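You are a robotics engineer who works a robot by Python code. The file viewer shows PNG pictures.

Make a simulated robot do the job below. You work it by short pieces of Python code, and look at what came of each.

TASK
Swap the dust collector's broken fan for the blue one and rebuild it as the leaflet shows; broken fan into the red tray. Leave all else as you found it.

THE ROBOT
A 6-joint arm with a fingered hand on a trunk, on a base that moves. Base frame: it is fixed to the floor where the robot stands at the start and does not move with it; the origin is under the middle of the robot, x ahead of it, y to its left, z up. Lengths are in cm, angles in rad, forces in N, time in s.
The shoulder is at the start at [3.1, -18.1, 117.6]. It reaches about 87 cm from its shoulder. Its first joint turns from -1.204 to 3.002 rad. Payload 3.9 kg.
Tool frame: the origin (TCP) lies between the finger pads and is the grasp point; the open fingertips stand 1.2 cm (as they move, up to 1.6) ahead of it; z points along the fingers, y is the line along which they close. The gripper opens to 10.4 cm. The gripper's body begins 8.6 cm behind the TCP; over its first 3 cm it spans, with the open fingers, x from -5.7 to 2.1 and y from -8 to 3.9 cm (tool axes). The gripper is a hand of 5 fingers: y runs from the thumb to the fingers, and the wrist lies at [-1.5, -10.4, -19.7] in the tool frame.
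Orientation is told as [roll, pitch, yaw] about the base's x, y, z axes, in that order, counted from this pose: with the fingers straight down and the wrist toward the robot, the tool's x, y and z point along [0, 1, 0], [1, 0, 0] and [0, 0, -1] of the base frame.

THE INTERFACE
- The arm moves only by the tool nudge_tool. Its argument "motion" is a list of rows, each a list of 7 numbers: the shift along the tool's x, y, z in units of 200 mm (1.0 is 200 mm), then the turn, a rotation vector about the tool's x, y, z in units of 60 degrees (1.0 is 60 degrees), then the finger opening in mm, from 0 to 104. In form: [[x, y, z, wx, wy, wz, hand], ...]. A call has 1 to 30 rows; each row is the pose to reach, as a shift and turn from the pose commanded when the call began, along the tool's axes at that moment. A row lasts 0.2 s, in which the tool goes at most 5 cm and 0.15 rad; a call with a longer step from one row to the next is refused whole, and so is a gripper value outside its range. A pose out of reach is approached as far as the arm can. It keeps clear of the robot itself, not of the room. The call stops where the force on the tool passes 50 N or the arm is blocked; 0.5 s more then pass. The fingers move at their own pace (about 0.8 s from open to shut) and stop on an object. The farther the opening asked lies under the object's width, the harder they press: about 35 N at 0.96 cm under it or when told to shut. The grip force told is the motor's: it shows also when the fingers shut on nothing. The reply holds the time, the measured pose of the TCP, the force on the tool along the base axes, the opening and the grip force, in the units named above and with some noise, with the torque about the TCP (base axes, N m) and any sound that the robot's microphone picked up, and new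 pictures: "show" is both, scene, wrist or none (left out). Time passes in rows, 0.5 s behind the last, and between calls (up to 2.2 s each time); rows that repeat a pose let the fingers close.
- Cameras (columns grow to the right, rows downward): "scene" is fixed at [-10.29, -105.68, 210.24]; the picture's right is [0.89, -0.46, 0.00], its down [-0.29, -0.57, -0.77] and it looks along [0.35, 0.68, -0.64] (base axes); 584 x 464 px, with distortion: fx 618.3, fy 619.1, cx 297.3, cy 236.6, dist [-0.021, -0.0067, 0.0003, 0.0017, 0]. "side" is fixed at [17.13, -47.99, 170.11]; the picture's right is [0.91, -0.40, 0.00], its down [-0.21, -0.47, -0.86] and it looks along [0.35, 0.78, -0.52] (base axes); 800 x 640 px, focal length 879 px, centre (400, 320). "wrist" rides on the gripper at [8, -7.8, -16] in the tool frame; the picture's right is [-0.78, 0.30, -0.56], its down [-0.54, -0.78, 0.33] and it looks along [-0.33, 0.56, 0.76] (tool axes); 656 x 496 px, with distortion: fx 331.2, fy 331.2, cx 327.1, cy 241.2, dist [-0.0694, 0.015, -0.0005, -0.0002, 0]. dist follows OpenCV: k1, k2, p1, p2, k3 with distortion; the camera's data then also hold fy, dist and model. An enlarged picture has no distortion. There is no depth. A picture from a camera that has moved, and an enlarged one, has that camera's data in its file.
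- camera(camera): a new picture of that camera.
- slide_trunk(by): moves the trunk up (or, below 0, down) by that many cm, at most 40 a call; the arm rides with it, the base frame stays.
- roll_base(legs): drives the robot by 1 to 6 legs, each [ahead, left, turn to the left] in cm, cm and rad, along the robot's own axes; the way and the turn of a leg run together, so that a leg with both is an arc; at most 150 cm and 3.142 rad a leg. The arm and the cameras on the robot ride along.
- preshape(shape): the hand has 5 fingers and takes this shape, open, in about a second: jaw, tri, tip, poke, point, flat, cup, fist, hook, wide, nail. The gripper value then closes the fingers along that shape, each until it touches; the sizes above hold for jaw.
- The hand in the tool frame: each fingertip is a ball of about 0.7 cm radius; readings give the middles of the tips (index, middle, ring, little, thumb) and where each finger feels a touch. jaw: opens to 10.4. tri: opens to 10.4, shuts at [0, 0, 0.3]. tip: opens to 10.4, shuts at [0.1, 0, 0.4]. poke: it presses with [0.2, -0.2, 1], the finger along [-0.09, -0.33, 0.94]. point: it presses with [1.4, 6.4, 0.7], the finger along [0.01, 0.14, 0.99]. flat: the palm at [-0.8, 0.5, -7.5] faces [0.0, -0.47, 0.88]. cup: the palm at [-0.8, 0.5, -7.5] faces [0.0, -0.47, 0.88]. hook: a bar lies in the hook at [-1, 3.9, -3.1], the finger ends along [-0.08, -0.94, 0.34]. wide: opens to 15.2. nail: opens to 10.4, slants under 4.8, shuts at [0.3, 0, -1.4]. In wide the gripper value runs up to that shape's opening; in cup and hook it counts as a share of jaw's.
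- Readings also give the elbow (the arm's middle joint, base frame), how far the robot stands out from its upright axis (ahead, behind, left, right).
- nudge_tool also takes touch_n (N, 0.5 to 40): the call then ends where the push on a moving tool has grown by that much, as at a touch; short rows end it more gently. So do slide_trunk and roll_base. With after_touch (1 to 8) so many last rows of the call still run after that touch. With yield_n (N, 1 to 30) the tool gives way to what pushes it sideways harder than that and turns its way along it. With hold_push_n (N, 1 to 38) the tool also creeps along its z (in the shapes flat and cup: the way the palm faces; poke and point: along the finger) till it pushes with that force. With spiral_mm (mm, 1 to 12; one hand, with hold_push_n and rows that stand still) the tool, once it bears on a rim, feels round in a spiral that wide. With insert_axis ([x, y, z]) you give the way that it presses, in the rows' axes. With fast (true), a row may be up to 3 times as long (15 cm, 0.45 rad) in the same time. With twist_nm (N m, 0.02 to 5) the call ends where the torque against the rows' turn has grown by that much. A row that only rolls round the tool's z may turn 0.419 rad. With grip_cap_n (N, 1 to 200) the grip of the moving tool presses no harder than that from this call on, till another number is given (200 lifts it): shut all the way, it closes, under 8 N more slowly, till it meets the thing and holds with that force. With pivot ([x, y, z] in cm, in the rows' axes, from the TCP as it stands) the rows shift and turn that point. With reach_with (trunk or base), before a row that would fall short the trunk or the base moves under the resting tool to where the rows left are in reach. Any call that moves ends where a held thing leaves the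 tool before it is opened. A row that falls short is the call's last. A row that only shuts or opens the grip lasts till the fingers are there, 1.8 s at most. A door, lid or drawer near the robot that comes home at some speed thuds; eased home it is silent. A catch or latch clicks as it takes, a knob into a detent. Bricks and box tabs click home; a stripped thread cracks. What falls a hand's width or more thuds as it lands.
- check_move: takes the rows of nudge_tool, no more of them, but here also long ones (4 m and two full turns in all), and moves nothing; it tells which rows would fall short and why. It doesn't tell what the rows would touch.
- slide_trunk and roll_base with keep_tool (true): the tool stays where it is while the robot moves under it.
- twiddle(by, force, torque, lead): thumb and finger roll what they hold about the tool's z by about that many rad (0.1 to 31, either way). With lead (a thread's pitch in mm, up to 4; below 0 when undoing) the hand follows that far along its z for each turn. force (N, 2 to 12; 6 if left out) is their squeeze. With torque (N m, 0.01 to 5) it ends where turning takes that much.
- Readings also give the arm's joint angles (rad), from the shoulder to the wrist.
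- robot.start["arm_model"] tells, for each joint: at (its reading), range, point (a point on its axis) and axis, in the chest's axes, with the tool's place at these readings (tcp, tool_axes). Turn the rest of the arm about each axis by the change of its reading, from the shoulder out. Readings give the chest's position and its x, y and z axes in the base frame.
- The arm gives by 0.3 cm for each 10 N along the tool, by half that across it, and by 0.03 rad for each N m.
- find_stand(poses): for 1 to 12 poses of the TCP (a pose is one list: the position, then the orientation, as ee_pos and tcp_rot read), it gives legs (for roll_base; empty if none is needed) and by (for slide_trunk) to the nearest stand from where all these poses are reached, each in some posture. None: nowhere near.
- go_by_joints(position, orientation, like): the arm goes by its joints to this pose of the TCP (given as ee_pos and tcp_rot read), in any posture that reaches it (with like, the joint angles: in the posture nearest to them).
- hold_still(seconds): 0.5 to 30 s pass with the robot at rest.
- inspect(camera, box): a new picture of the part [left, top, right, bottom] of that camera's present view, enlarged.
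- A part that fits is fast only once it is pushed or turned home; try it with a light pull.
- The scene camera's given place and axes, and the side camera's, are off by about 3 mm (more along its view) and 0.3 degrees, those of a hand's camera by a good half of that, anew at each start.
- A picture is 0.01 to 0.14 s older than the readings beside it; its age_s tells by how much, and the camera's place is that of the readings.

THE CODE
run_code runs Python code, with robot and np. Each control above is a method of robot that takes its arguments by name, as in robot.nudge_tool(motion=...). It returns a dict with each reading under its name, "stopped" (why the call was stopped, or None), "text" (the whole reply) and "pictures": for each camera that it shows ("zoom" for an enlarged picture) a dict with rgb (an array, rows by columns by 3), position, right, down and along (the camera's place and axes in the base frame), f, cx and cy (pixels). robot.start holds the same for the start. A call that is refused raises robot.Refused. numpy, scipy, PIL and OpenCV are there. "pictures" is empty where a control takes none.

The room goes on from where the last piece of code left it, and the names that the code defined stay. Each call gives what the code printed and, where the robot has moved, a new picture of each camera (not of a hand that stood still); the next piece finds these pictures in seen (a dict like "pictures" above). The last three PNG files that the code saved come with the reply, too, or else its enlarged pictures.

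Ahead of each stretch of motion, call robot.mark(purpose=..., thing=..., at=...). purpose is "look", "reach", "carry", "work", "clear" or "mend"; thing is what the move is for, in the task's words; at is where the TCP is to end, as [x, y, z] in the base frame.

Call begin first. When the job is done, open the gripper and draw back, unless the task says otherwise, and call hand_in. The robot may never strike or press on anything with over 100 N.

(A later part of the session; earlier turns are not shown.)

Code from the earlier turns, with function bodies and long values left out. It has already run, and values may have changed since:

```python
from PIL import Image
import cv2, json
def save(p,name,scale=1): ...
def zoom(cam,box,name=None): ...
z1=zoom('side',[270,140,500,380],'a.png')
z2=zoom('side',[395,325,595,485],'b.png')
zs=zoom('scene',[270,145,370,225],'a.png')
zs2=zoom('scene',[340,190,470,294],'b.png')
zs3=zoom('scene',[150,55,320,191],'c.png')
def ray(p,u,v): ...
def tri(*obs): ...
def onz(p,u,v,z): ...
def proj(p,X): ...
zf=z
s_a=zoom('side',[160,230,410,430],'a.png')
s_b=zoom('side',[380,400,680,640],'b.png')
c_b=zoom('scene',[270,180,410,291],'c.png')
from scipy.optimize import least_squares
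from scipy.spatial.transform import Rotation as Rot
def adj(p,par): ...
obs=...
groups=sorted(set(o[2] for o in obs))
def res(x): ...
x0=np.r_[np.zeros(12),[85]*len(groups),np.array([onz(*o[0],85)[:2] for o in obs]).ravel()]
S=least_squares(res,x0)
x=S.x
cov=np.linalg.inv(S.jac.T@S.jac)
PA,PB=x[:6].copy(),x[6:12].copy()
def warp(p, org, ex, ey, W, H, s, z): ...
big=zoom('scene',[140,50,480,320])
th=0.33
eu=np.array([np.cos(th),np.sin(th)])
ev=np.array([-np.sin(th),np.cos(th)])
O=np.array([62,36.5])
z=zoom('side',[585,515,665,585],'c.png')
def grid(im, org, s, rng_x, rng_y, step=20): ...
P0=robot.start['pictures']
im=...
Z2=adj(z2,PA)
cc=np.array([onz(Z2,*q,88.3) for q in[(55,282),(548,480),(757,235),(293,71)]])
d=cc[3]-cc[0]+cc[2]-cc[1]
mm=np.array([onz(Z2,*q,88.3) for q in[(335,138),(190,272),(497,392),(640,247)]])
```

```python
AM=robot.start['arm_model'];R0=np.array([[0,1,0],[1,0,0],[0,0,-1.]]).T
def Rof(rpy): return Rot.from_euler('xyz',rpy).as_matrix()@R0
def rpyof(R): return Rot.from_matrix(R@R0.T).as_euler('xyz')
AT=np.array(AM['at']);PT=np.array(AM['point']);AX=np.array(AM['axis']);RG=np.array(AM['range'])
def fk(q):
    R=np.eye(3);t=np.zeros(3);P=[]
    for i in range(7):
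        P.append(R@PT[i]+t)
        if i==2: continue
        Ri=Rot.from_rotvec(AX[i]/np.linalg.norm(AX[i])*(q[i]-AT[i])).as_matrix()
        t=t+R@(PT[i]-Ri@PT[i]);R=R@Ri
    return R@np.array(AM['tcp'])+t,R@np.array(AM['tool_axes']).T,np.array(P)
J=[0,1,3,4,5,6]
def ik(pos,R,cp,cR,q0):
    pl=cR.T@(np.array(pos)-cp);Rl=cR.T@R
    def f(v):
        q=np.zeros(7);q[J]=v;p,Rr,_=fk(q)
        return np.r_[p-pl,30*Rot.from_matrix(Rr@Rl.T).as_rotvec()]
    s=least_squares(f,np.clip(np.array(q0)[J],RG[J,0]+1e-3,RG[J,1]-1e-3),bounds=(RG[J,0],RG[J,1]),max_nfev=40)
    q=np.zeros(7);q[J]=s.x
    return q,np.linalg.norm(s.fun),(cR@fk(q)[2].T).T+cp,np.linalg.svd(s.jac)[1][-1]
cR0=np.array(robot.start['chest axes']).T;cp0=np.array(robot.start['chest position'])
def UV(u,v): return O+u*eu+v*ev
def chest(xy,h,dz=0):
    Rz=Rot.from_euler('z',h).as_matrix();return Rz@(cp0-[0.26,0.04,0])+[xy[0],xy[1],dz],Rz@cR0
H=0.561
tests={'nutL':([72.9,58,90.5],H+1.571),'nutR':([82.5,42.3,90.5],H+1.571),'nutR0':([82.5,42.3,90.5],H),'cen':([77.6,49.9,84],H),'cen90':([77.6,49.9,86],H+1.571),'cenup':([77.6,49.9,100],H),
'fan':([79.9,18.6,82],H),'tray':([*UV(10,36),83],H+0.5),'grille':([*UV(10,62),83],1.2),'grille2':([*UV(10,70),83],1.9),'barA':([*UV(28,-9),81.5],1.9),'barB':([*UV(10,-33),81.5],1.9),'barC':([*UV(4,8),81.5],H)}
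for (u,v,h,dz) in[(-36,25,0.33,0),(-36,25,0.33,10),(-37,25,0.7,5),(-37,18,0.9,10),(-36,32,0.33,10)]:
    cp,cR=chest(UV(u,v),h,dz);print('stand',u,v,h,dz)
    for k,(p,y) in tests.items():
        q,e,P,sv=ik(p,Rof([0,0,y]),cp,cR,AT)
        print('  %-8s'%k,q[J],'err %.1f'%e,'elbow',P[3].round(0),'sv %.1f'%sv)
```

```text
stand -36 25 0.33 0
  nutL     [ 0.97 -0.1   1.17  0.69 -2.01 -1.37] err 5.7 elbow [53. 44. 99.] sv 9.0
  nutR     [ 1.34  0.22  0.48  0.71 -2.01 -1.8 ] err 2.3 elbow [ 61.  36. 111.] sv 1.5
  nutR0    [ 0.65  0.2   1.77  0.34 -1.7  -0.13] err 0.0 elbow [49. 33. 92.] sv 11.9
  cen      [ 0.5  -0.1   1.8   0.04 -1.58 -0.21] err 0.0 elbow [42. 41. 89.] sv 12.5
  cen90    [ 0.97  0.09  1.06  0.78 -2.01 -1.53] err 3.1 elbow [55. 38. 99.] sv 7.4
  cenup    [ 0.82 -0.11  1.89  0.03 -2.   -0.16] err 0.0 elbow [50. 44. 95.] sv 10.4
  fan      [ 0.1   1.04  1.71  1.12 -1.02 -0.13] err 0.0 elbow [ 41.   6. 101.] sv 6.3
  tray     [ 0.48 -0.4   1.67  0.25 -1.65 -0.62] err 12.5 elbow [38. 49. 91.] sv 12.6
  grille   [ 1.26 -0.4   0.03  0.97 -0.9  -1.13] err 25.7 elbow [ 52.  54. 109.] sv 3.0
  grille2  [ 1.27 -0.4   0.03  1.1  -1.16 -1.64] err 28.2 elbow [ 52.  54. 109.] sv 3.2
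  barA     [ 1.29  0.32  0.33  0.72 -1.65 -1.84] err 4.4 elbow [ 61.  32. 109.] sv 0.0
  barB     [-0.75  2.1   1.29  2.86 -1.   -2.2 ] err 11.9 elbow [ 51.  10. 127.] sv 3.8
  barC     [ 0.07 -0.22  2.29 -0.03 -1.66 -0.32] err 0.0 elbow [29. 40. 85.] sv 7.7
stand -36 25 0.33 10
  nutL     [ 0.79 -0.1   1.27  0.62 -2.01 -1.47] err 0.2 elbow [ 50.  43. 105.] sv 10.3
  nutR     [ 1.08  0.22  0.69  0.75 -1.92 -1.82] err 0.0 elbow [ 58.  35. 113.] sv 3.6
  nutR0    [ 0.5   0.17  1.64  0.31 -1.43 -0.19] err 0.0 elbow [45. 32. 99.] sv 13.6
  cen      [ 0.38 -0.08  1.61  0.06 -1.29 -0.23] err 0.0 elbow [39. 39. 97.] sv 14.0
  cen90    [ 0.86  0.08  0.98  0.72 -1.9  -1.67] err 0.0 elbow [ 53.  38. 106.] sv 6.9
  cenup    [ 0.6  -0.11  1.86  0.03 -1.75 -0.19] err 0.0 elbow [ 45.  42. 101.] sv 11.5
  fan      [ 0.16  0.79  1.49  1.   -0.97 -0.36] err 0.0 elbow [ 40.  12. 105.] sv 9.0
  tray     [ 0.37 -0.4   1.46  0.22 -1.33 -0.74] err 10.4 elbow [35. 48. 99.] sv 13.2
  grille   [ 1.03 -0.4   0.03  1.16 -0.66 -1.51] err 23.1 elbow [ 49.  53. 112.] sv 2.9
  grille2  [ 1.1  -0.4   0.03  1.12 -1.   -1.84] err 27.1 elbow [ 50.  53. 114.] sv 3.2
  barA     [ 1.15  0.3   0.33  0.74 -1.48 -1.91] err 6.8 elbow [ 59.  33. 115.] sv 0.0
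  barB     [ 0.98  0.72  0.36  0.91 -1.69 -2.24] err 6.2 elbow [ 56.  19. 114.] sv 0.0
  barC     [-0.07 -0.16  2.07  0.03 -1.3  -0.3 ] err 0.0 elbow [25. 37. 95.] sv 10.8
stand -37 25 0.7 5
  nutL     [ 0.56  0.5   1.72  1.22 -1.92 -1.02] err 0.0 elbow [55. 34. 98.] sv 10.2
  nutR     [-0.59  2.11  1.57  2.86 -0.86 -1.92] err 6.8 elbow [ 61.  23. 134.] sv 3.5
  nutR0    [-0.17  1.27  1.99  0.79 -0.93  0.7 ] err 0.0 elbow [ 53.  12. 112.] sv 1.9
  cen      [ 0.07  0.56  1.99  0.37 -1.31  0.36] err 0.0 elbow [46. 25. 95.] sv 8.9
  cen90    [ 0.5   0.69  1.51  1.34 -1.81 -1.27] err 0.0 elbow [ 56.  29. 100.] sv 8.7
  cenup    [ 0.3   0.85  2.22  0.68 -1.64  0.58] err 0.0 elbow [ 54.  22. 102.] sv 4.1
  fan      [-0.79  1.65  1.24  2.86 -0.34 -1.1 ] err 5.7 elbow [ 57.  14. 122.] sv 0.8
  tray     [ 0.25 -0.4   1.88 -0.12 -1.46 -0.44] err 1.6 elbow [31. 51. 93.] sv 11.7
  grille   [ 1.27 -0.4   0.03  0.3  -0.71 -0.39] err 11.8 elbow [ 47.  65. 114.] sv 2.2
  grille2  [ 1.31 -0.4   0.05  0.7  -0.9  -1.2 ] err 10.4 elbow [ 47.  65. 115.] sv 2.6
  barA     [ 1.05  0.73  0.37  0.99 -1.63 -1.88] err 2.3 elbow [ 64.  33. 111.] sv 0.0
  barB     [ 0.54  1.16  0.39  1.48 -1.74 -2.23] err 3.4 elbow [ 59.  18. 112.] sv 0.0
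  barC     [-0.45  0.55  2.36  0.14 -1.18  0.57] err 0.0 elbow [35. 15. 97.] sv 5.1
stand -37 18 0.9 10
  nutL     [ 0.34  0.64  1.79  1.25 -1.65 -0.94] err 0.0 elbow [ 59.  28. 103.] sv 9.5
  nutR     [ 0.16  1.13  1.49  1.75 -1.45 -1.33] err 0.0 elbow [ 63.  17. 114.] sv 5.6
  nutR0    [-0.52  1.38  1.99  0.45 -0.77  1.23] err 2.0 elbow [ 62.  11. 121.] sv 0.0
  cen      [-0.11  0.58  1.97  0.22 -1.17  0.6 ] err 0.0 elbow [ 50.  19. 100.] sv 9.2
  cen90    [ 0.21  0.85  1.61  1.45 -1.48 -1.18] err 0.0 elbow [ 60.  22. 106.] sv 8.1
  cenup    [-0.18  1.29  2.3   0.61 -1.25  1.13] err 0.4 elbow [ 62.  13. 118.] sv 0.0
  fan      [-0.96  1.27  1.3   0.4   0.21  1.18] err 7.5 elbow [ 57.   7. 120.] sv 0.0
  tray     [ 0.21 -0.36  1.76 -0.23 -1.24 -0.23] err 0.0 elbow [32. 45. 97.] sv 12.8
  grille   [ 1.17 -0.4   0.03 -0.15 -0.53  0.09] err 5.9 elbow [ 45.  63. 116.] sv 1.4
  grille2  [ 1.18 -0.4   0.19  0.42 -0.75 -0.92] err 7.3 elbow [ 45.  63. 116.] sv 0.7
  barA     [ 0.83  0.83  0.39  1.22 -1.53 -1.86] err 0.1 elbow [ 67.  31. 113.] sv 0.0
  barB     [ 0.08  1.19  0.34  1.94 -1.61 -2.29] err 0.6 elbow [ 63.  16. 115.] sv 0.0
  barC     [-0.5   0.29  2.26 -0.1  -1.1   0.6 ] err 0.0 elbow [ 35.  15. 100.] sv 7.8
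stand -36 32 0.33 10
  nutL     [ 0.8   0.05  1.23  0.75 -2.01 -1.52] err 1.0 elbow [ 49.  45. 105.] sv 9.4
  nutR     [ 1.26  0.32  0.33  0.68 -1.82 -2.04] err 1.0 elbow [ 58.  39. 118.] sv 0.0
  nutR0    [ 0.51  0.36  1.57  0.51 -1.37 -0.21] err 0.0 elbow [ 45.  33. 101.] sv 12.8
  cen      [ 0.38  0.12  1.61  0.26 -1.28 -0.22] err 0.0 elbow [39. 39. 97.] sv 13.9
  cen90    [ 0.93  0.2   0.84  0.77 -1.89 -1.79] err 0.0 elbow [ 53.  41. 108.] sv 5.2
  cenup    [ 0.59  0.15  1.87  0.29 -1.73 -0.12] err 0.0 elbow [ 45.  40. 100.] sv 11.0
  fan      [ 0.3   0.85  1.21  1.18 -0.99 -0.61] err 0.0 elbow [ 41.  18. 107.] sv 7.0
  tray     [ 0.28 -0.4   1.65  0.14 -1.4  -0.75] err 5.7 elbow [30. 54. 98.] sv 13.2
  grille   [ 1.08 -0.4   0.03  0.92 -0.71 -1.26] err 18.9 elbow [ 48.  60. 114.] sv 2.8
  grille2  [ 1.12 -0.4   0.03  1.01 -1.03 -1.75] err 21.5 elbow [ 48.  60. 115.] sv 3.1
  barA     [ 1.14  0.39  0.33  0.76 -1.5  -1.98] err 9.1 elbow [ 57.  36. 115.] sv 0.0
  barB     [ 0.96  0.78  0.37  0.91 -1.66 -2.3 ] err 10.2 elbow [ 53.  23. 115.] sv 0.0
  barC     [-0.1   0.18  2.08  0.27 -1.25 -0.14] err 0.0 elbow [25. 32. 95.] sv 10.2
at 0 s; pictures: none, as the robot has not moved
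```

```python
AXn=AX/np.maximum(np.linalg.norm(AX,axis=1,keepdims=True),1e-9)
TA=np.array(AM['tool_axes']).T;TA=Rot.from_matrix(TA).as_matrix();TC=np.array(AM['tcp'])
def rod(a,t):
    K=np.array([[0,-a[2],a[1]],[a[2],0,-a[0]],[-a[1],a[0],0]])
    return np.eye(3)+np.sin(t)[:,None,None]*K+(1-np.cos(t))[:,None,None]*(K@K)
def fkv(Q):
    n=len(Q);R=np.tile(np.eye(3),(n,1,1));t=np.zeros((n,3));P=[];A=[]
    for k,i in enumerate(J):
        P.append(R@PT[i]+t);A.append(R@AXn[i])
        Ri=rod(AXn[i],Q[:,k]-AT[i]);t=t+np.einsum('nij,nj->ni',R,PT[i]-Ri@PT[i]);R=R@Ri
    return R@TC+t,R@TA,np.stack(P,1),np.stack(A,1)
def ikv(pl,Rl,Q0=None,it=30):
    n=len(pl);Q=np.tile([0.4,0.5,1.6,0.5,-1.4,-0.3],(n,1)) if Q0 is None else Q0.copy()
    for _ in range(it):
        p,R,P,A=fkv(Q)
        e=np.c_[pl-p,25*Rot.from_matrix(Rl@R.transpose(0,2,1)).as_rotvec()]
        Jm=np.concatenate([np.cross(A,p[:,None]-P),25*A],2).transpose(0,2,1)
        dq=np.linalg.solve(Jm.transpose(0,2,1)@Jm+1.0*np.eye(6),(Jm.transpose(0,2,1)@e[...,None]))[...,0]
        dq*=np.minimum(1,0.4/np.maximum(np.abs(dq).max(1),1e-9))[:,None]
        Q=np.clip(Q+dq,RG[J,0],RG[J,1])
    err=np.linalg.norm(e,axis=1);sv=np.linalg.svd(Jm,compute_uv=False)[:,-1]
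    mar=np.minimum(Q-RG[J,0],RG[J,1]-Q).min(1)
    return Q,err,mar,sv,P
def score(Q,err,mar,sv): return np.where(err<0.2,np.minimum(mar,sv/18),-err/10)
stands=[(u,v,h,dz) for u in(-35,-39,-44) for v in(10,17,24,31,38,45) for h in(0.33,0.5,0.7,0.9,1.1,1.3) for dz in(5,10,15) if not(u==-35 and h>0.55)]
CH=[chest(UV(u,v),h,dz) for u,v,h,dz in stands];CP=np.array([c[0] for c in CH]);CR=np.array([c[1] for c in CH])
def evalp(p,y):
    pl=np.einsum('nji,nj->ni',CR,np.array(p)-CP);Rl=CR.transpose(0,2,1)@Rof([0,0,y])
    Q,err,mar,sv,P=ikv(pl,Rl);return score(Q,err,mar,sv)
def best(ps,ys): return np.max([np.min([evalp(p,y) for p in ps],0) for y in ys],0)
ally=np.arange(-1.0,2.3,0.4)
SC={}
SC['bars']=best([[72.9,58,89],[82.5,42.3,89],[72.9,58,95],[82.5,42.3,95]],[H+1.571,H-1.571])
SC['cen']=best([[77.6,49.9,83],[77.6,49.9,97]],[H])
SC['fan']=best([[79.9,18.6,82],[79.9,18.6,92]],ally)
SC['tray']=best([[*UV(10,36),83],[*UV(10,36),93]],ally)
SC['grille']=best([[*UV(10,57),83],[*UV(10,57),96]],ally)
SC['A']=best([[*UV(20,-11),82],[*UV(20,-11),94]],[0.33,1.9])
tot=np.min(list(SC.values()),0)
for i in np.argsort(-tot)[:15]: print(stands[i],round(tot[i],2),{k:round(float(v[i]),2) for k,v in SC.items()})
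tot=np.min([v for k,v in SC.items() if k!='grille'],0)
for i in np.argsort(-tot)[:6]: print(stands[i],round(tot[i],2),{k:round(float(v[i]),2) for k,v in SC.items()})
```

```text
(-44, 38, 0.7, 15) 0.12 {'bars': 0.16, 'cen': 0.35, 'fan': 0.19, 'tray': 0.46, 'grille': 0.18, 'A': 0.12}
(-44, 38, 0.7, 10) 0.05 {'bars': 0.05, 'cen': 0.24, 'fan': 0.09, 'tray': 0.38, 'grille': 0.13, 'A': 0.17}
(-44, 31, 0.7, 10) 0.02 {'bars': 0.05, 'cen': 0.38, 'fan': 0.02, 'tray': 0.3, 'grille': 0.07, 'A': 0.19}
(-44, 31, 0.7, 15) 0.02 {'bars': 0.16, 'cen': 0.46, 'fan': 0.26, 'tray': 0.37, 'grille': 0.02, 'A': 0.31}
(-44, 17, 0.9, 5) -0.05 {'bars': 0.13, 'cen': 0.28, 'fan': -0.05, 'tray': 0.25, 'grille': 0.05, 'A': 0.19}
(-44, 31, 0.7, 5) -0.12 {'bars': -0.12, 'cen': 0.32, 'fan': -0.04, 'tray': 0.21, 'grille': 0.06, 'A': -0.1}
(-44, 17, 0.9, 10) -0.14 {'bars': 0.2, 'cen': 0.35, 'fan': 0.04, 'tray': 0.29, 'grille': -0.14, 'A': 0.11}
(-39, 17, 0.9, 15) -0.16 {'bars': 0.32, 'cen': 0.33, 'fan': 0.02, 'tray': 0.27, 'grille': -0.16, 'A': 0.19}
(-44, 38, 0.7, 5) -0.16 {'bars': -0.16, 'cen': 0.13, 'fan': -0.1, 'tray': 0.27, 'grille': 0.1, 'A': -0.03}
(-39, 45, 0.5, 10) -0.17 {'bars': 0.12, 'cen': 0.38, 'fan': 0.23, 'tray': 0.29, 'grille': -0.17, 'A': 0.13}
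(-39, 31, 0.7, 15) -0.19 {'bars': 0.08, 'cen': 0.32, 'fan': 0.08, 'tray': 0.29, 'grille': -0.04, 'A': -0.19}
(-44, 38, 0.5, 10) -0.2 {'bars': 0.2, 'cen': 0.55, 'fan': 0.33, 'tray': 0.25, 'grille': -0.2, 'A': 0.18}
(-44, 45, 0.5, 5) -0.21 {'bars': 0.12, 'cen': 0.44, 'fan': 0.14, 'tray': 0.25, 'grille': 0.01, 'A': -0.21}
(-44, 24, 0.7, 5) -0.23 {'bars': -0.04, 'cen': 0.37, 'fan': 0.06, 'tray': 0.15, 'grille': -0.23, 'A': 0.16}
(-44, 38, 0.5, 15) -0.24 {'bars': 0.29, 'cen': 0.49, 'fan': 0.18, 'tray': 0.3, 'grille': -0.24, 'A': -0.16}
(-39, 38, 0.5, 15) 0.22 {'bars': 0.22, 'cen': 0.51, 'fan': 0.33, 'tray': 0.25, 'grille': -0.73, 'A': 0.28}
(-44, 31, 0.5, 15) 0.19 {'bars': 0.23, 'cen': 0.58, 'fan': 0.43, 'tray': 0.19, 'grille': -0.77, 'A': 0.28}
(-44, 17, 0.7, 15) 0.19 {'bars': 0.19, 'cen': 0.56, 'fan': 0.31, 'tray': 0.19, 'grille': -1.08, 'A': 0.49}
(-44, 38, 0.5, 10) 0.18 {'bars': 0.2, 'cen': 0.55, 'fan': 0.33, 'tray': 0.25, 'grille': -0.2, 'A': 0.18}
(-35, 38, 0.5, 15) 0.18 {'bars': 0.18, 'cen': 0.42, 'fan': 0.3, 'tray': 0.19, 'grille': -1.32, 'A': 0.33}
(-44, 10, 0.9, 15) 0.17 {'bars': 0.26, 'cen': 0.54, 'fan': 0.17, 'tray': 0.26, 'grille': -0.68, 'A': 0.27}
at 0 s; pictures: none, as the robot has not moved
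```

```python
robot.mark(purpose='reach',thing='dust collector',at=[67,56,108])
r=robot.slide_trunk(by=14);print(r['text'])
cR0=np.array(r['chest axes']).T;cp0=np.array(r['chest position'])
stands=[(u,v,h,dz) for u in(-39,-42,-45,-48) for v in(26,29,32,35,38,41,44) for h in(0.55,0.62,0.7,0.77,0.85) for dz in(0,)]
CH=[chest(UV(u,v),h,dz) for u,v,h,dz in stands];CP=np.array([c[0] for c in CH]);CR=np.array([c[1] for c in CH])
SC={}
SC['bars+']=best([[72.9,58,89],[82.5,42.3,89],[72.9,58,95],[82.5,42.3,95]],[H+1.571])
SC['cen']=best([[77.6,49.9,83],[77.6,49.9,97]],[H])
SC['fan']=best([[79.9,18.6,82],[79.9,18.6,92]],ally)
SC['tray']=best([[*UV(10,36),83],[*UV(10,36),93]],ally)
SC['grille']=best([[*UV(9,56),83],[*UV(9,56),93]],ally)
SC['A']=best([[*UV(18,-11),82],[*UV(18,-11),94]],[0.33,1.9])
tot=np.min(list(SC.values()),0)
for i in np.argsort(-tot)[:12]: print(stands[i],round(tot[i],2),{k:round(float(v[i]),2) for k,v in SC.items()})
```

```text
t: 2.3
ee_pos: [45.35, -37.86, 107.77]
tcp_rot: [0.002, -0.005, 0.0]
wrist_force: [0.7, 0.2, -0.2]
wrist_torque: [-0.02, 0.02, -0.02]
opening: 10.37
grip_force: 0.0
shape: jaw
fingertips: [[0.61, 5.78, 0.24], [-1.11, 5.87, 0.45], [-2.83, 5.91, 0.03], [-4.39, 5.73, -1.94], [-0.01, -5.91, 0.2]]
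joint angles: [0.175, 0.932, 0.0, 2.147, 0.796, -1.473, 0.454]
elbow: [7.24, -44.93, 112.92]
trunk travel left (down, up): [-42.3, 3.4]
robot x, y, heading: [0.26, 0.04, -0.002]
stands out: [52.9, 28.4, 28.4, 53.1]
chest position: [-2.95, -0.45, 131.99]
chest axes: [[1.0, 0.0, -0.0041], [0.0, 1.0, 0.0036], [0.0041, -0.0036, 1.0]]
(-39, 26, 0.7, 0) -0.17 {'bars+': 0.0, 'cen': 0.47, 'fan': 0.16, 'tray': 0.25, 'grille': -0.17, 'A': 0.07}
(-39, 29, 0.7, 0) -0.19 {'bars+': -0.19, 'cen': 0.42, 'fan': 0.08, 'tray': 0.25, 'grille': 0.0, 'A': -0.14}
(-42, 26, 0.77, 0) -0.31 {'bars+': -0.31, 'cen': 0.45, 'fan': 0.08, 'tray': 0.32, 'grille': 0.02, 'A': -0.08}
(-39, 26, 0.77, 0) -0.36 {'bars+': 0.14, 'cen': 0.38, 'fan': 0.08, 'tray': 0.28, 'grille': 0.0, 'A': -0.36}
(-42, 26, 0.7, 0) -0.4 {'bars+': -0.4, 'cen': 0.53, 'fan': 0.29, 'tray': 0.29, 'grille': -0.29, 'A': 0.3}
(-39, 32, 0.7, 0) -0.41 {'bars+': -0.38, 'cen': 0.37, 'fan': 0.0, 'tray': 0.32, 'grille': 0.04, 'A': -0.41}
(-42, 29, 0.77, 0) -0.43 {'bars+': -0.43, 'cen': 0.39, 'fan': 0.04, 'tray': 0.37, 'grille': 0.05, 'A': -0.39}
(-39, 32, 0.62, 0) -0.45 {'bars+': -0.45, 'cen': 0.48, 'fan': 0.29, 'tray': 0.22, 'grille': -0.24, 'A': 0.28}
(-39, 29, 0.62, 0) -0.46 {'bars+': -0.3, 'cen': 0.52, 'fan': 0.32, 'tray': 0.23, 'grille': -0.46, 'A': 0.31}
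(-42, 29, 0.7, 0) -0.55 {'bars+': -0.55, 'cen': 0.49, 'fan': 0.27, 'tray': 0.29, 'grille': -0.07, 'A': 0.25}
(-42, 26, 0.62, 0) -0.56 {'bars+': -0.53, 'cen': 0.58, 'fan': 0.41, 'tray': 0.2, 'grille': -0.56, 'A': 0.44}
(-39, 35, 0.7, 0) -0.57 {'bars+': -0.57, 'cen': 0.3, 'fan': -0.02, 'tray': 0.38, 'grille': 0.07, 'A': -0.43}
at 2 s; pictures: scene, wrist, side
```

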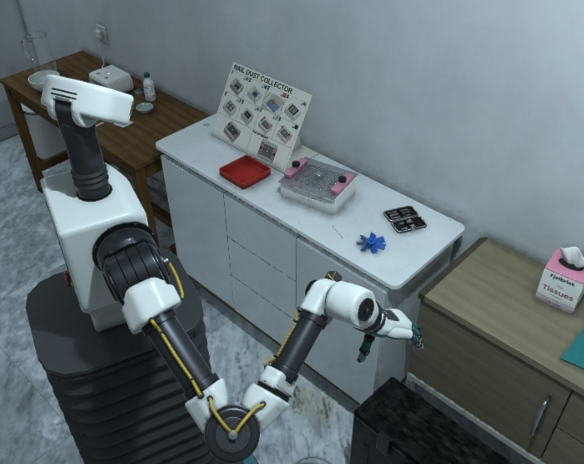

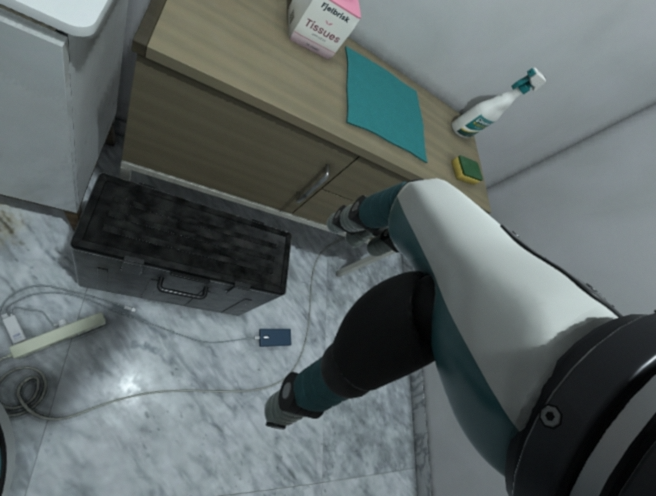

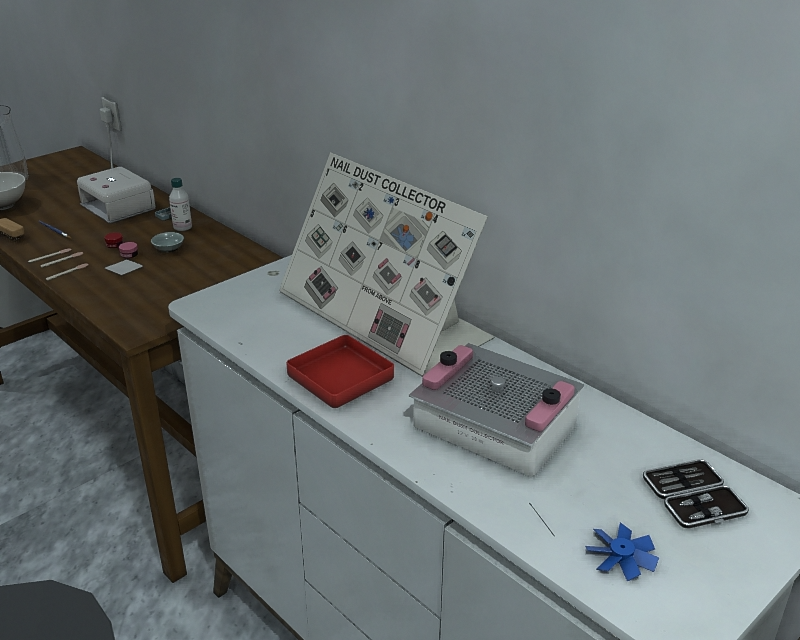

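```python
stands=[(u,v,h,dz) for u in(-37,-40,-43) for v in(18,22,26,30,34,38,42,46) for h in(0.5,0.6,0.7,0.8,0.9) for dz in(0,)]
CH=[chest(UV(u,v),h,dz) for u,v,h,dz in stands];CP=np.array([c[0] for c in CH]);CR=np.array([c[1] for c in CH])
SC={};EX={}
for nm,p in(('L',[72.9,58]),('R',[82.5,42.3])):
    for sg in(1,-1): EX[nm+'%+d'%sg]=best([[*p,89],[*p,95]],[H+sg*1.571])
    SC[nm]=np.maximum(EX[nm+'+1'],EX[nm+'-1'])
for sg in(1,-1): EX['C%+d'%sg]=best([[77.6,49.9,86],[77.6,49.9,94]],[H+sg*1.571])
SC['cen']=best([[77.6,49.9,83],[77.6,49.9,97]],[H])
SC['fan']=best([[79.9,18.6,82],[79.9,18.6,92]],ally)
SC['tray']=best([[*UV(10,36),83],[*UV(10,36),93]],ally)
SC['grille']=best([[*UV(9,56),83],[*UV(9,56),93]],ally)
SC['A']=best([[*UV(18,-11),82],[*UV(18,-11),94]],[0.33,1.9,-1.24])
tot=np.min(list(SC.values()),0)
for i in np.argsort(-tot)[:10]: print(stands[i],round(tot[i],2),{k:round(float(v[i]),2) for k,v in {**SC,**EX}.items()})
print()
tot=np.min([v for k,v in SC.items() if k!='grille'],0)
for i in np.argsort(-tot)[:8]: print(stands[i],round(tot[i],2),{k:round(float(v[i]),2) for k,v in {**SC,**EX}.items()})
im=warp(seen['scene'],(50,50),(0,-1),(-1,0),600,600,6,75)
Image.fromarray(grid(im,(50,50),6,(-40,40),(-40,40),10)).save('a.png')
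```

```text
(-43, 38, 0.7, 0) 0.16 {'L': 0.16, 'R': 0.39, 'cen': 0.38, 'fan': 0.2, 'tray': 0.44, 'grille': 0.18, 'A': 0.23, 'L+1': 0.14, 'L-1': 0.16, 'R+1': -1.27, 'R-1': 0.39, 'C+1': -0.56, 'C-1': 0.27}
(-40, 38, 0.7, 0) 0.14 {'L': 0.16, 'R': 0.32, 'cen': 0.27, 'fan': 0.16, 'tray': 0.41, 'grille': 0.14, 'A': 0.26, 'L+1': 0.16, 'L-1': 0.1, 'R+1': -0.8, 'R-1': 0.32, 'C+1': -0.24, 'C-1': 0.2}
(-40, 42, 0.7, 0) 0.13 {'L': 0.15, 'R': 0.38, 'cen': 0.16, 'fan': 0.18, 'tray': 0.48, 'grille': 0.16, 'A': 0.13, 'L+1': 0.15, 'L-1': 0.11, 'R+1': -1.11, 'R-1': 0.38, 'C+1': -0.5, 'C-1': 0.23}
(-40, 42, 0.6, 0) 0.11 {'L': 0.19, 'R': 0.41, 'cen': 0.41, 'fan': 0.2, 'tray': 0.41, 'grille': 0.11, 'A': 0.17, 'L+1': 0.08, 'L-1': 0.19, 'R+1': -1.26, 'R-1': 0.41, 'C+1': -0.55, 'C-1': 0.3}
(-40, 34, 0.7, 0) 0.08 {'L': 0.15, 'R': 0.27, 'cen': 0.36, 'fan': 0.14, 'tray': 0.39, 'grille': 0.08, 'A': 0.27, 'L+1': 0.15, 'L-1': 0.11, 'R+1': -0.55, 'R-1': 0.27, 'C+1': 0.01, 'C-1': 0.18}
(-37, 46, 0.6, 0) 0.08 {'L': 0.14, 'R': 0.42, 'cen': 0.24, 'fan': 0.12, 'tray': 0.43, 'grille': 0.08, 'A': 0.12, 'L+1': 0.09, 'L-1': 0.14, 'R+1': -1.17, 'R-1': 0.42, 'C+1': -0.51, 'C-1': 0.27}
(-43, 34, 0.7, 0) 0.07 {'L': 0.16, 'R': 0.35, 'cen': 0.44, 'fan': 0.27, 'tray': 0.43, 'grille': 0.07, 'A': 0.24, 'L+1': 0.14, 'L-1': 0.16, 'R+1': -0.98, 'R-1': 0.35, 'C+1': -0.37, 'C-1': 0.25}
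(-43, 38, 0.6, 0) 0.07 {'L': 0.24, 'R': 0.33, 'cen': 0.49, 'fan': 0.25, 'tray': 0.4, 'grille': 0.07, 'A': 0.19, 'L+1': 0.02, 'L-1': 0.24, 'R+1': -1.31, 'R-1': 0.33, 'C+1': -0.7, 'C-1': 0.34}
(-37, 42, 0.6, 0) 0.05 {'L': 0.13, 'R': 0.36, 'cen': 0.31, 'fan': 0.24, 'tray': 0.38, 'grille': 0.05, 'A': 0.25, 'L+1': 0.1, 'L-1': 0.13, 'R+1': -0.87, 'R-1': 0.36, 'C+1': -0.26, 'C-1': 0.23}
(-40, 38, 0.6, 0) 0.04 {'L': 0.18, 'R': 0.38, 'cen': 0.46, 'fan': 0.29, 'tray': 0.36, 'grille': 0.04, 'A': 0.29, 'L+1': 0.09, 'L-1': 0.18, 'R+1': -0.98, 'R-1': 0.38, 'C+1': -0.35, 'C-1': 0.27}

(-43, 34, 0.5, 0) 0.26 {'L': 0.28, 'R': 0.28, 'cen': 0.53, 'fan': 0.34, 'tray': 0.26, 'grille': -0.39, 'A': 0.27, 'L+1': -0.1, 'L-1': 0.28, 'R+1': -1.1, 'R-1': 0.28, 'C+1': -0.64, 'C-1': 0.37}
(-40, 38, 0.5, 0) 0.26 {'L': 0.26, 'R': 0.41, 'cen': 0.55, 'fan': 0.33, 'tray': 0.27, 'grille': -0.32, 'A': 0.27, 'L+1': 0.07, 'L-1': 0.26, 'R+1': -1.06, 'R-1': 0.41, 'C+1': -0.49, 'C-1': 0.34}
(-43, 30, 0.6, 0) 0.24 {'L': 0.24, 'R': 0.39, 'cen': 0.59, 'fan': 0.39, 'tray': 0.28, 'grille': -0.42, 'A': 0.39, 'L+1': 0.14, 'L-1': 0.24, 'R+1': -0.84, 'R-1': 0.39, 'C+1': -0.38, 'C-1': 0.31}
(-43, 34, 0.6, 0) 0.24 {'L': 0.24, 'R': 0.37, 'cen': 0.54, 'fan': 0.34, 'tray': 0.31, 'grille': -0.14, 'A': 0.31, 'L+1': 0.13, 'L-1': 0.24, 'R+1': -1.06, 'R-1': 0.37, 'C+1': -0.52, 'C-1': 0.32}
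(-37, 38, 0.5, 0) 0.21 {'L': 0.21, 'R': 0.37, 'cen': 0.51, 'fan': 0.36, 'tray': 0.23, 'grille': -0.72, 'A': 0.35, 'L+1': 0.03, 'L-1': 0.21, 'R+1': -0.75, 'R-1': 0.37, 'C+1': -0.19, 'C-1': 0.28}
(-37, 42, 0.5, 0) 0.21 {'L': 0.21, 'R': 0.42, 'cen': 0.47, 'fan': 0.28, 'tray': 0.29, 'grille': -0.28, 'A': 0.25, 'L+1': 0.03, 'L-1': 0.21, 'R+1': -1.03, 'R-1': 0.42, 'C+1': -0.36, 'C-1': 0.3}
(-40, 34, 0.5, 0) 0.21 {'L': 0.25, 'R': 0.41, 'cen': 0.6, 'fan': 0.41, 'tray': 0.21, 'grille': -0.67, 'A': 0.37, 'L+1': 0.08, 'L-1': 0.25, 'R+1': -0.84, 'R-1': 0.41, 'C+1': -0.33, 'C-1': 0.32}
(-43, 26, 0.6, 0) 0.2 {'L': 0.23, 'R': 0.36, 'cen': 0.59, 'fan': 0.45, 'tray': 0.2, 'grille': -0.67, 'A': 0.45, 'L+1': 0.16, 'L-1': 0.23, 'R+1': -0.66, 'R-1': 0.36, 'C+1': -0.28, 'C-1': 0.3}
at 2 s; pictures: a.png
```

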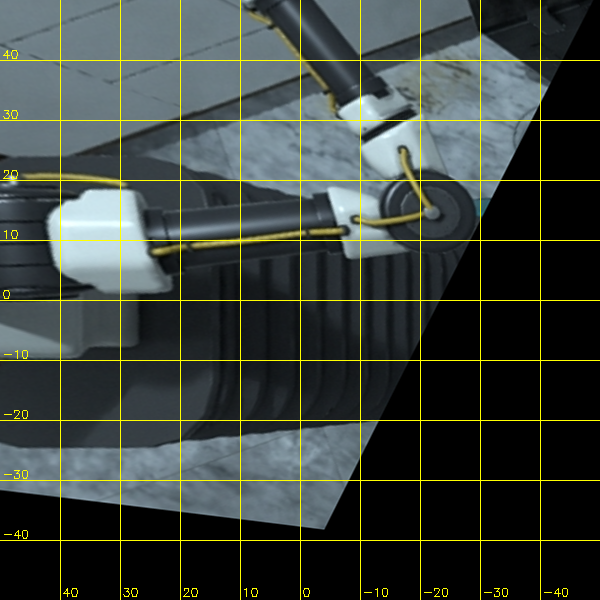

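```python
robot.mark(purpose='reach',thing='dust collector',at=[68.5,56.5,107.8])
r=robot.roll_base(legs=[[5,30,0],[13.7,25.1,0.68]]);print(r['text'])
```

```text
t: 6.2
ee_pos: [68.45, 55.53, 107.77]
tcp_rot: [-0.001, 0.001, 0.672]
wrist_force: [-1.1, 0.5, -0.1]
wrist_torque: [0.03, 0.01, -0.03]
opening: 10.37
grip_force: 0.0
shape: jaw
fingertips: [[0.61, 5.78, 0.24], [-1.11, 5.87, 0.45], [-2.83, 5.91, 0.03], [-4.39, 5.73, -1.94], [-0.01, -5.91, 0.2]]
joint angles: [0.185, 0.925, 0.0, 2.142, 0.794, -1.485, 0.447]
elbow: [43.07, 26.85, 112.92]
trunk travel left (down, up): [-42.3, 3.4]
robot x, y, heading: [8.98, 57.17, 0.672]
stands out: [52.9, 30.4, 28.4, 53.1]
chest position: [7.25, 54.78, 132.05]
chest axes: [[0.7807, 0.6249, -0.0034], [-0.6249, 0.7807, 0.0049], [0.0057, -0.0018, 1.0]]
at 6 s; pictures: scene, wrist, side
```

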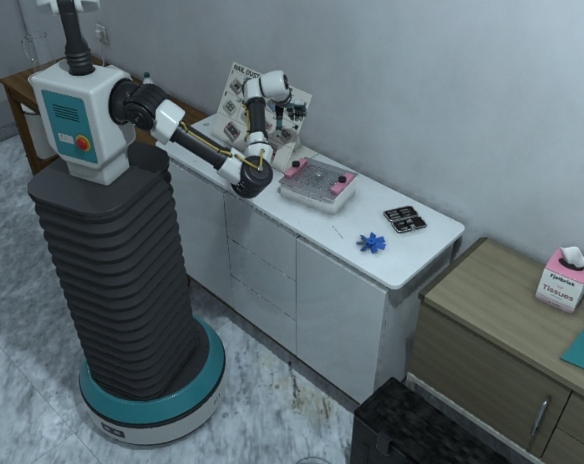

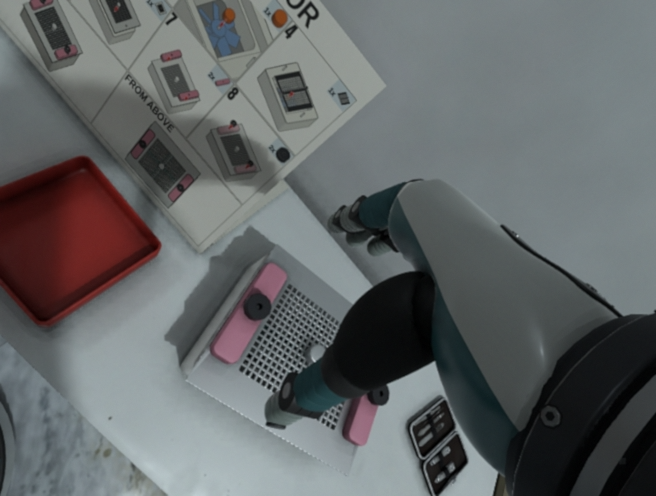

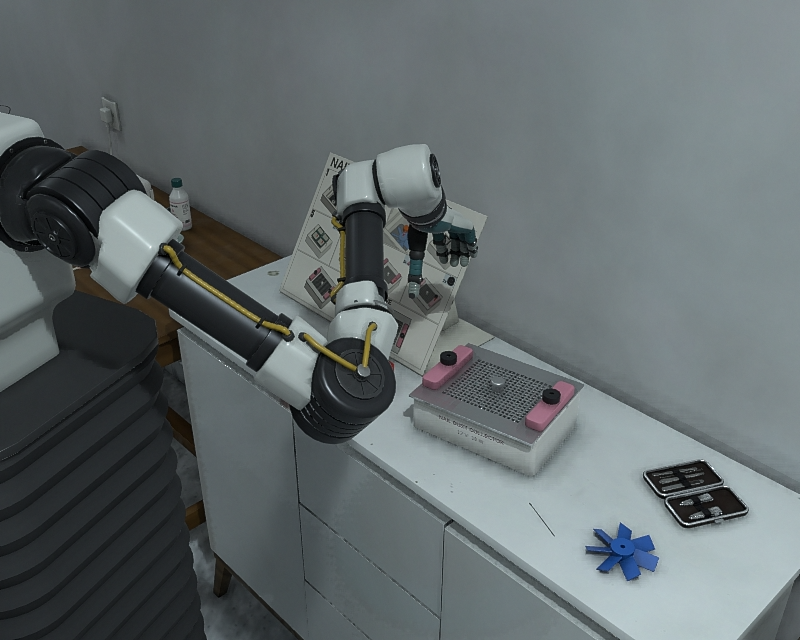

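```python
w1=zoom('wrist',[160,235,400,416],'a.png')
w1b=zoom('wrist',[290,355,450,476],'b.png')
w1c=zoom('wrist',[130,0,390,196],'c.png')
print({k:v for k,v in w1.items() if k!='rgb'})
```

```text
{'position': array([ 57.33,  57.06, 123.64]), 'right': array([ 0.71, -0.42,  0.56]), 'down': array([-0.27, -0.9 , -0.33]), 'along': array([ 0.64,  0.09, -0.76]), 'f': 877.0, 'cx': 458.4, 'cy': 19.0, 'age_s': 0.089}
at 6 s; pictures: a.png, b.png, c.png
```

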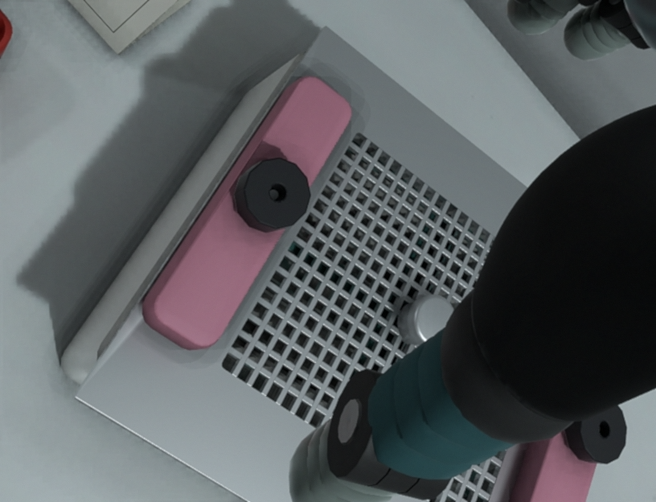

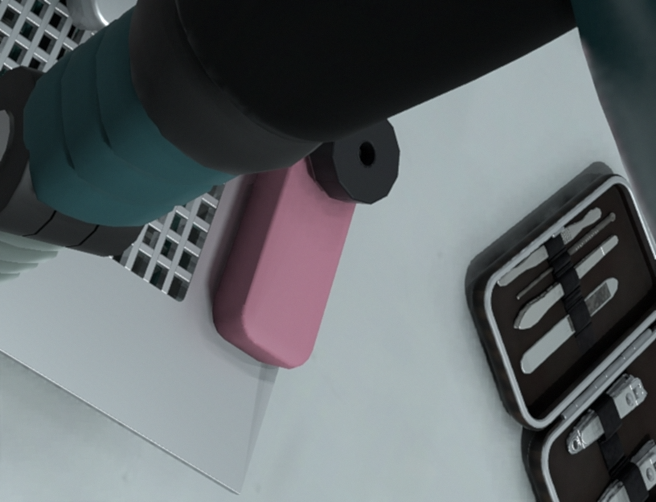

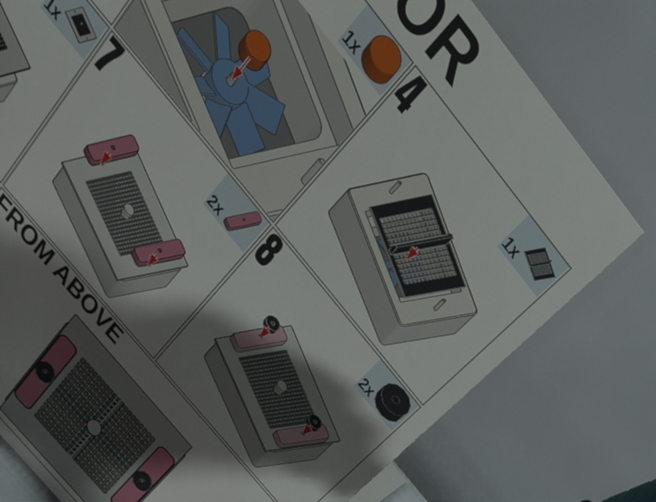

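```python
ZS=adj(zs,PB)
for k,(a,b,c) in {'nutL':((215,121),(152,102),(w1,278,192)),'nutR':((626,274),(421,191),(w1b,367,153)),'gFL':((55,282),(50,212),(w1,77,398)),'gBL':((293,71),(206,68),(w1,325,27)),'gFR':((548,480),(368,321),(w1b,238,492))}.items():
    print(k,*tri((Z2,*a),(ZS,*b),c))
print('leafTR',*tri((adj(z1,PA),673,203),(adj(zs3,PB),555,138),(w1c,644,232)))
n1=zoom('side',[430,345,470,377],'a.png');n2=zoom('side',[532,382,572,414],'b.png');n3=zoom('wrist',[225,280,290,329],'c.png')
```

```text
nutL [72.26 56.91 92.  ] [0.04, 0.03, 0.08]
nutR [81.91 41.41 91.87] [0.04, 0.11, 0.13]
gFL [63.74 53.47 88.81] [0.04, 0.03, 0.06]
gBL [79.08 62.87 89.09] [0.06, 0.04, 0.08]
gFR [75.05 35.34 88.74] [0.05, 0.09, 0.13]
leafTR [ 86.18  71.08 107.94] [0.07, 0.18, 0.25]
at 6 s; pictures: a.png, b.png, c.png
```

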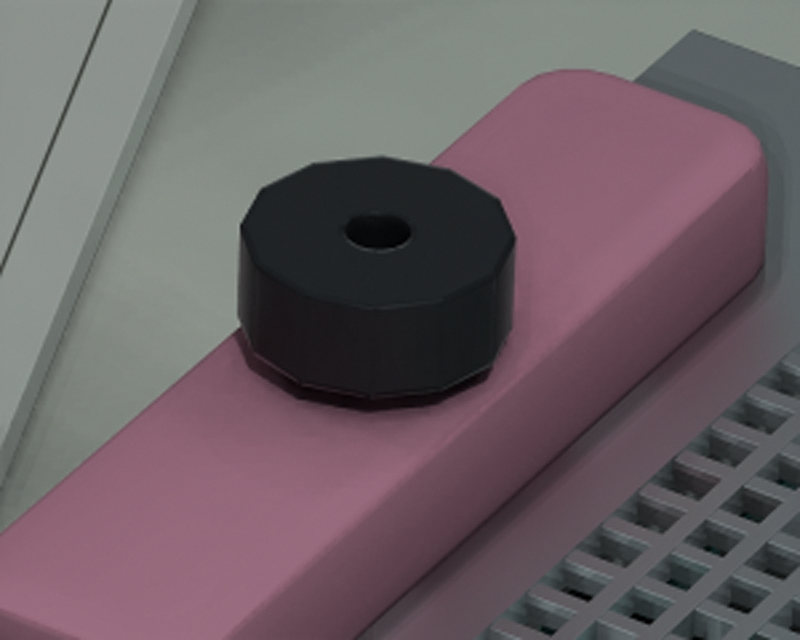

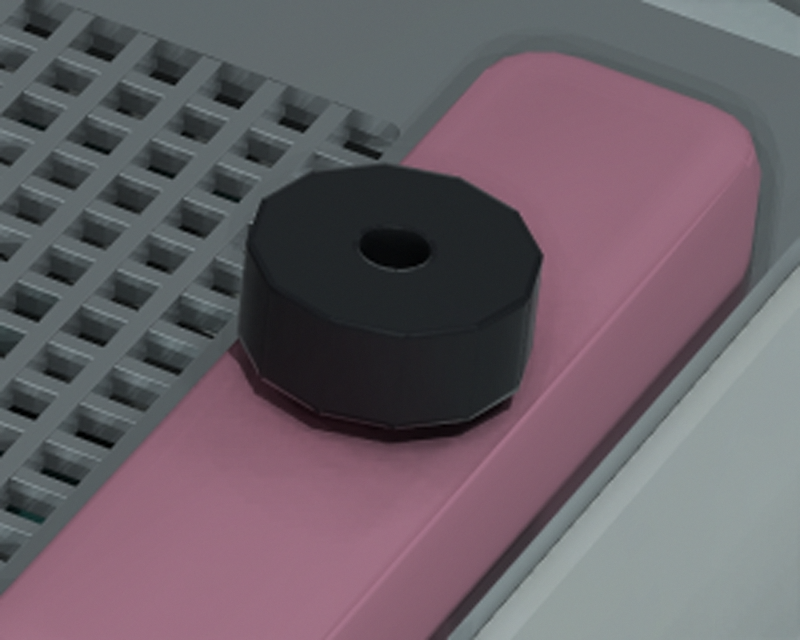

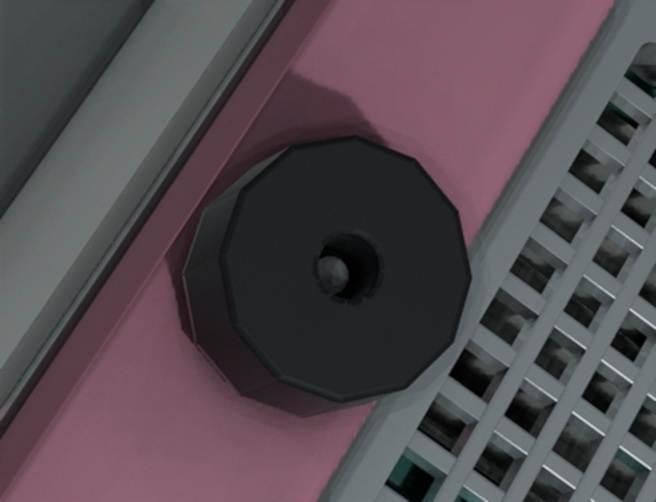

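```python
CAMPOS=np.array([8,-7.8,-16.])
def camname(p):
    q=np.array(p['position'])
    if np.allclose(q,[17.13,-47.99,170.11],atol=0.05): return 'side'
    if np.allclose(q,[-10.29,-105.68,210.24],atol=0.05): return 'scene'
    return 'wrist'
CAL={'side':PA.copy(),'scene':PB.copy(),'wrist':np.zeros(6)}
def cal(p,C=None):
    C=C or CAL;n=camname(p)
    if n!='wrist': return adj(p,C[n])
    B=np.array([p['right'],p['down'],p['along']]).T;par=C['wrist']
    return adj(p,np.r_[B@par[:3],B@par[3:]])
OBS={}
def addobs(name,*o): OBS.setdefault(name,[]).extend(o)
ZG={}
for i,(a,b,g) in enumerate(obs): addobs('p%d'%i,a,b);ZG['p%d'%i]=g
addobs('p8',(w1,278,192),(n1,378,231),(n3,349,268));addobs('p9',(w1b,367,153),(n2,395,248))
addobs('p10',(w1,77,398));addobs('p11',(w1b,238,492));addobs('p13',(w1,325,27));addobs('p15',(w1c,644,232))
def bundle(verbose=True):
    names=list(OBS);gs=sorted(set(ZG.get(n,n) for n in names))
    def unpack(x):
        C={'side':x[:6],'scene':x[6:12],'wrist':x[12:18]};zz=dict(zip(gs,x[18:18+len(gs)]));xy=x[18+len(gs):].reshape(-1,2)
        return C,{n:np.array([*w,zz[ZG.get(n,n)]]) for n,w in zip(names,xy)}
    def res(x):
        C,X=unpack(x);r=[]
        for n in names:
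            for p,u,v in OBS[n]:
                d=np.linalg.norm(X[n]-p['position'])
                sg=np.hypot(1.2,p['f']*(0.05/d+0.001)) if camname(p)=='wrist' else np.hypot(1.0,p['f']*0.0002)
                r+=list((proj(cal(p,C),X[n])-(u,v))/sg)
        for k,a,b in(('side',.004,.35),('scene',.004,.35),('wrist',.0025,.15)): r+=list(C[k][:3]/a)+list(C[k][3:]/b)
        return np.array(r)
    T={n:tri(*[(cal(p),u,v) for p,u,v in OBS[n]])[0] for n in names}
    x0=np.r_[CAL['side'],CAL['scene'],CAL['wrist'],[np.mean([T[n][2] for n in names if ZG.get(n,n)==g]) for g in gs],np.array([T[n][:2] for n in names]).ravel()]
    S=least_squares(res,x0,loss='soft_l1');C,X=unpack(S.x);CAL.update(C)
    if verbose:
        print('cost',round(S.cost,1),'n',len(S.fun))
        for k in C: print(k,C[k][:3]*57.3,C[k][3:])
    return X
X=bundle()
for k in('p0','p3','p7','p8','p9','p10','p11','p12','p13'): print(k,ZG[k],X[k])
def toUV(p): return np.array([(np.array(p[:2])-O)@eu,(np.array(p[:2])-O)@ev])
def tmap(p,name,z,u0=45,v0=85,s=8,W=1080,Hh=420):
    im=warp(cal(p),O+u0*eu+v0*ev,-ev,-eu,W,Hh,s,z)
    for v in range(-50,91,10):
        c=int((v0-v)*s);cv2.line(im,(c,0),(c,Hh),(255,255,0),1);cv2.putText(im,str(v),(c+2,Hh-4),0,0.4,(255,255,0))
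    for u in range(-10,51,10):
        c=int((u0-u)*s);cv2.line(im,(0,c),(W,c),(255,255,0),1);cv2.putText(im,str(u),(2,c-2),0,0.4,(255,255,0))
    Image.fromarray(im).save(name)
tmap(big,'a.png',X['p3'][2]);tmap(seen['wrist'],'b.png',X['p3'][2])
z=zoom('side',[515,495,570,540],'c.png')
```

```text
cost 4.9 n 112
side [-0.26  0.02 -0.13] [-0.06 -0.14  0.08]
scene [ 0.01  0.13 -0.04] [ 0.04  0.02 -0.17]
wrist [ 0.02 -0.02 -0.05] [ 0.   -0.02 -0.01]
p0 T [ 59.89 114.64  80.83]
p3 T [60.11 42.35 80.83]
p7 fan [79.57 17.94 82.19]
p8 nut [72.49 56.91 91.42]
p9 nut [82.1  41.27 91.42]
p10 g [63.85 53.41 88.33]
p11 g [75.18 35.14 88.33]
p12 g [90.87 44.92 88.33]
p13 g [79.47 63.1  88.33]
at 6 s; pictures: a.png, b.png, c.png
```

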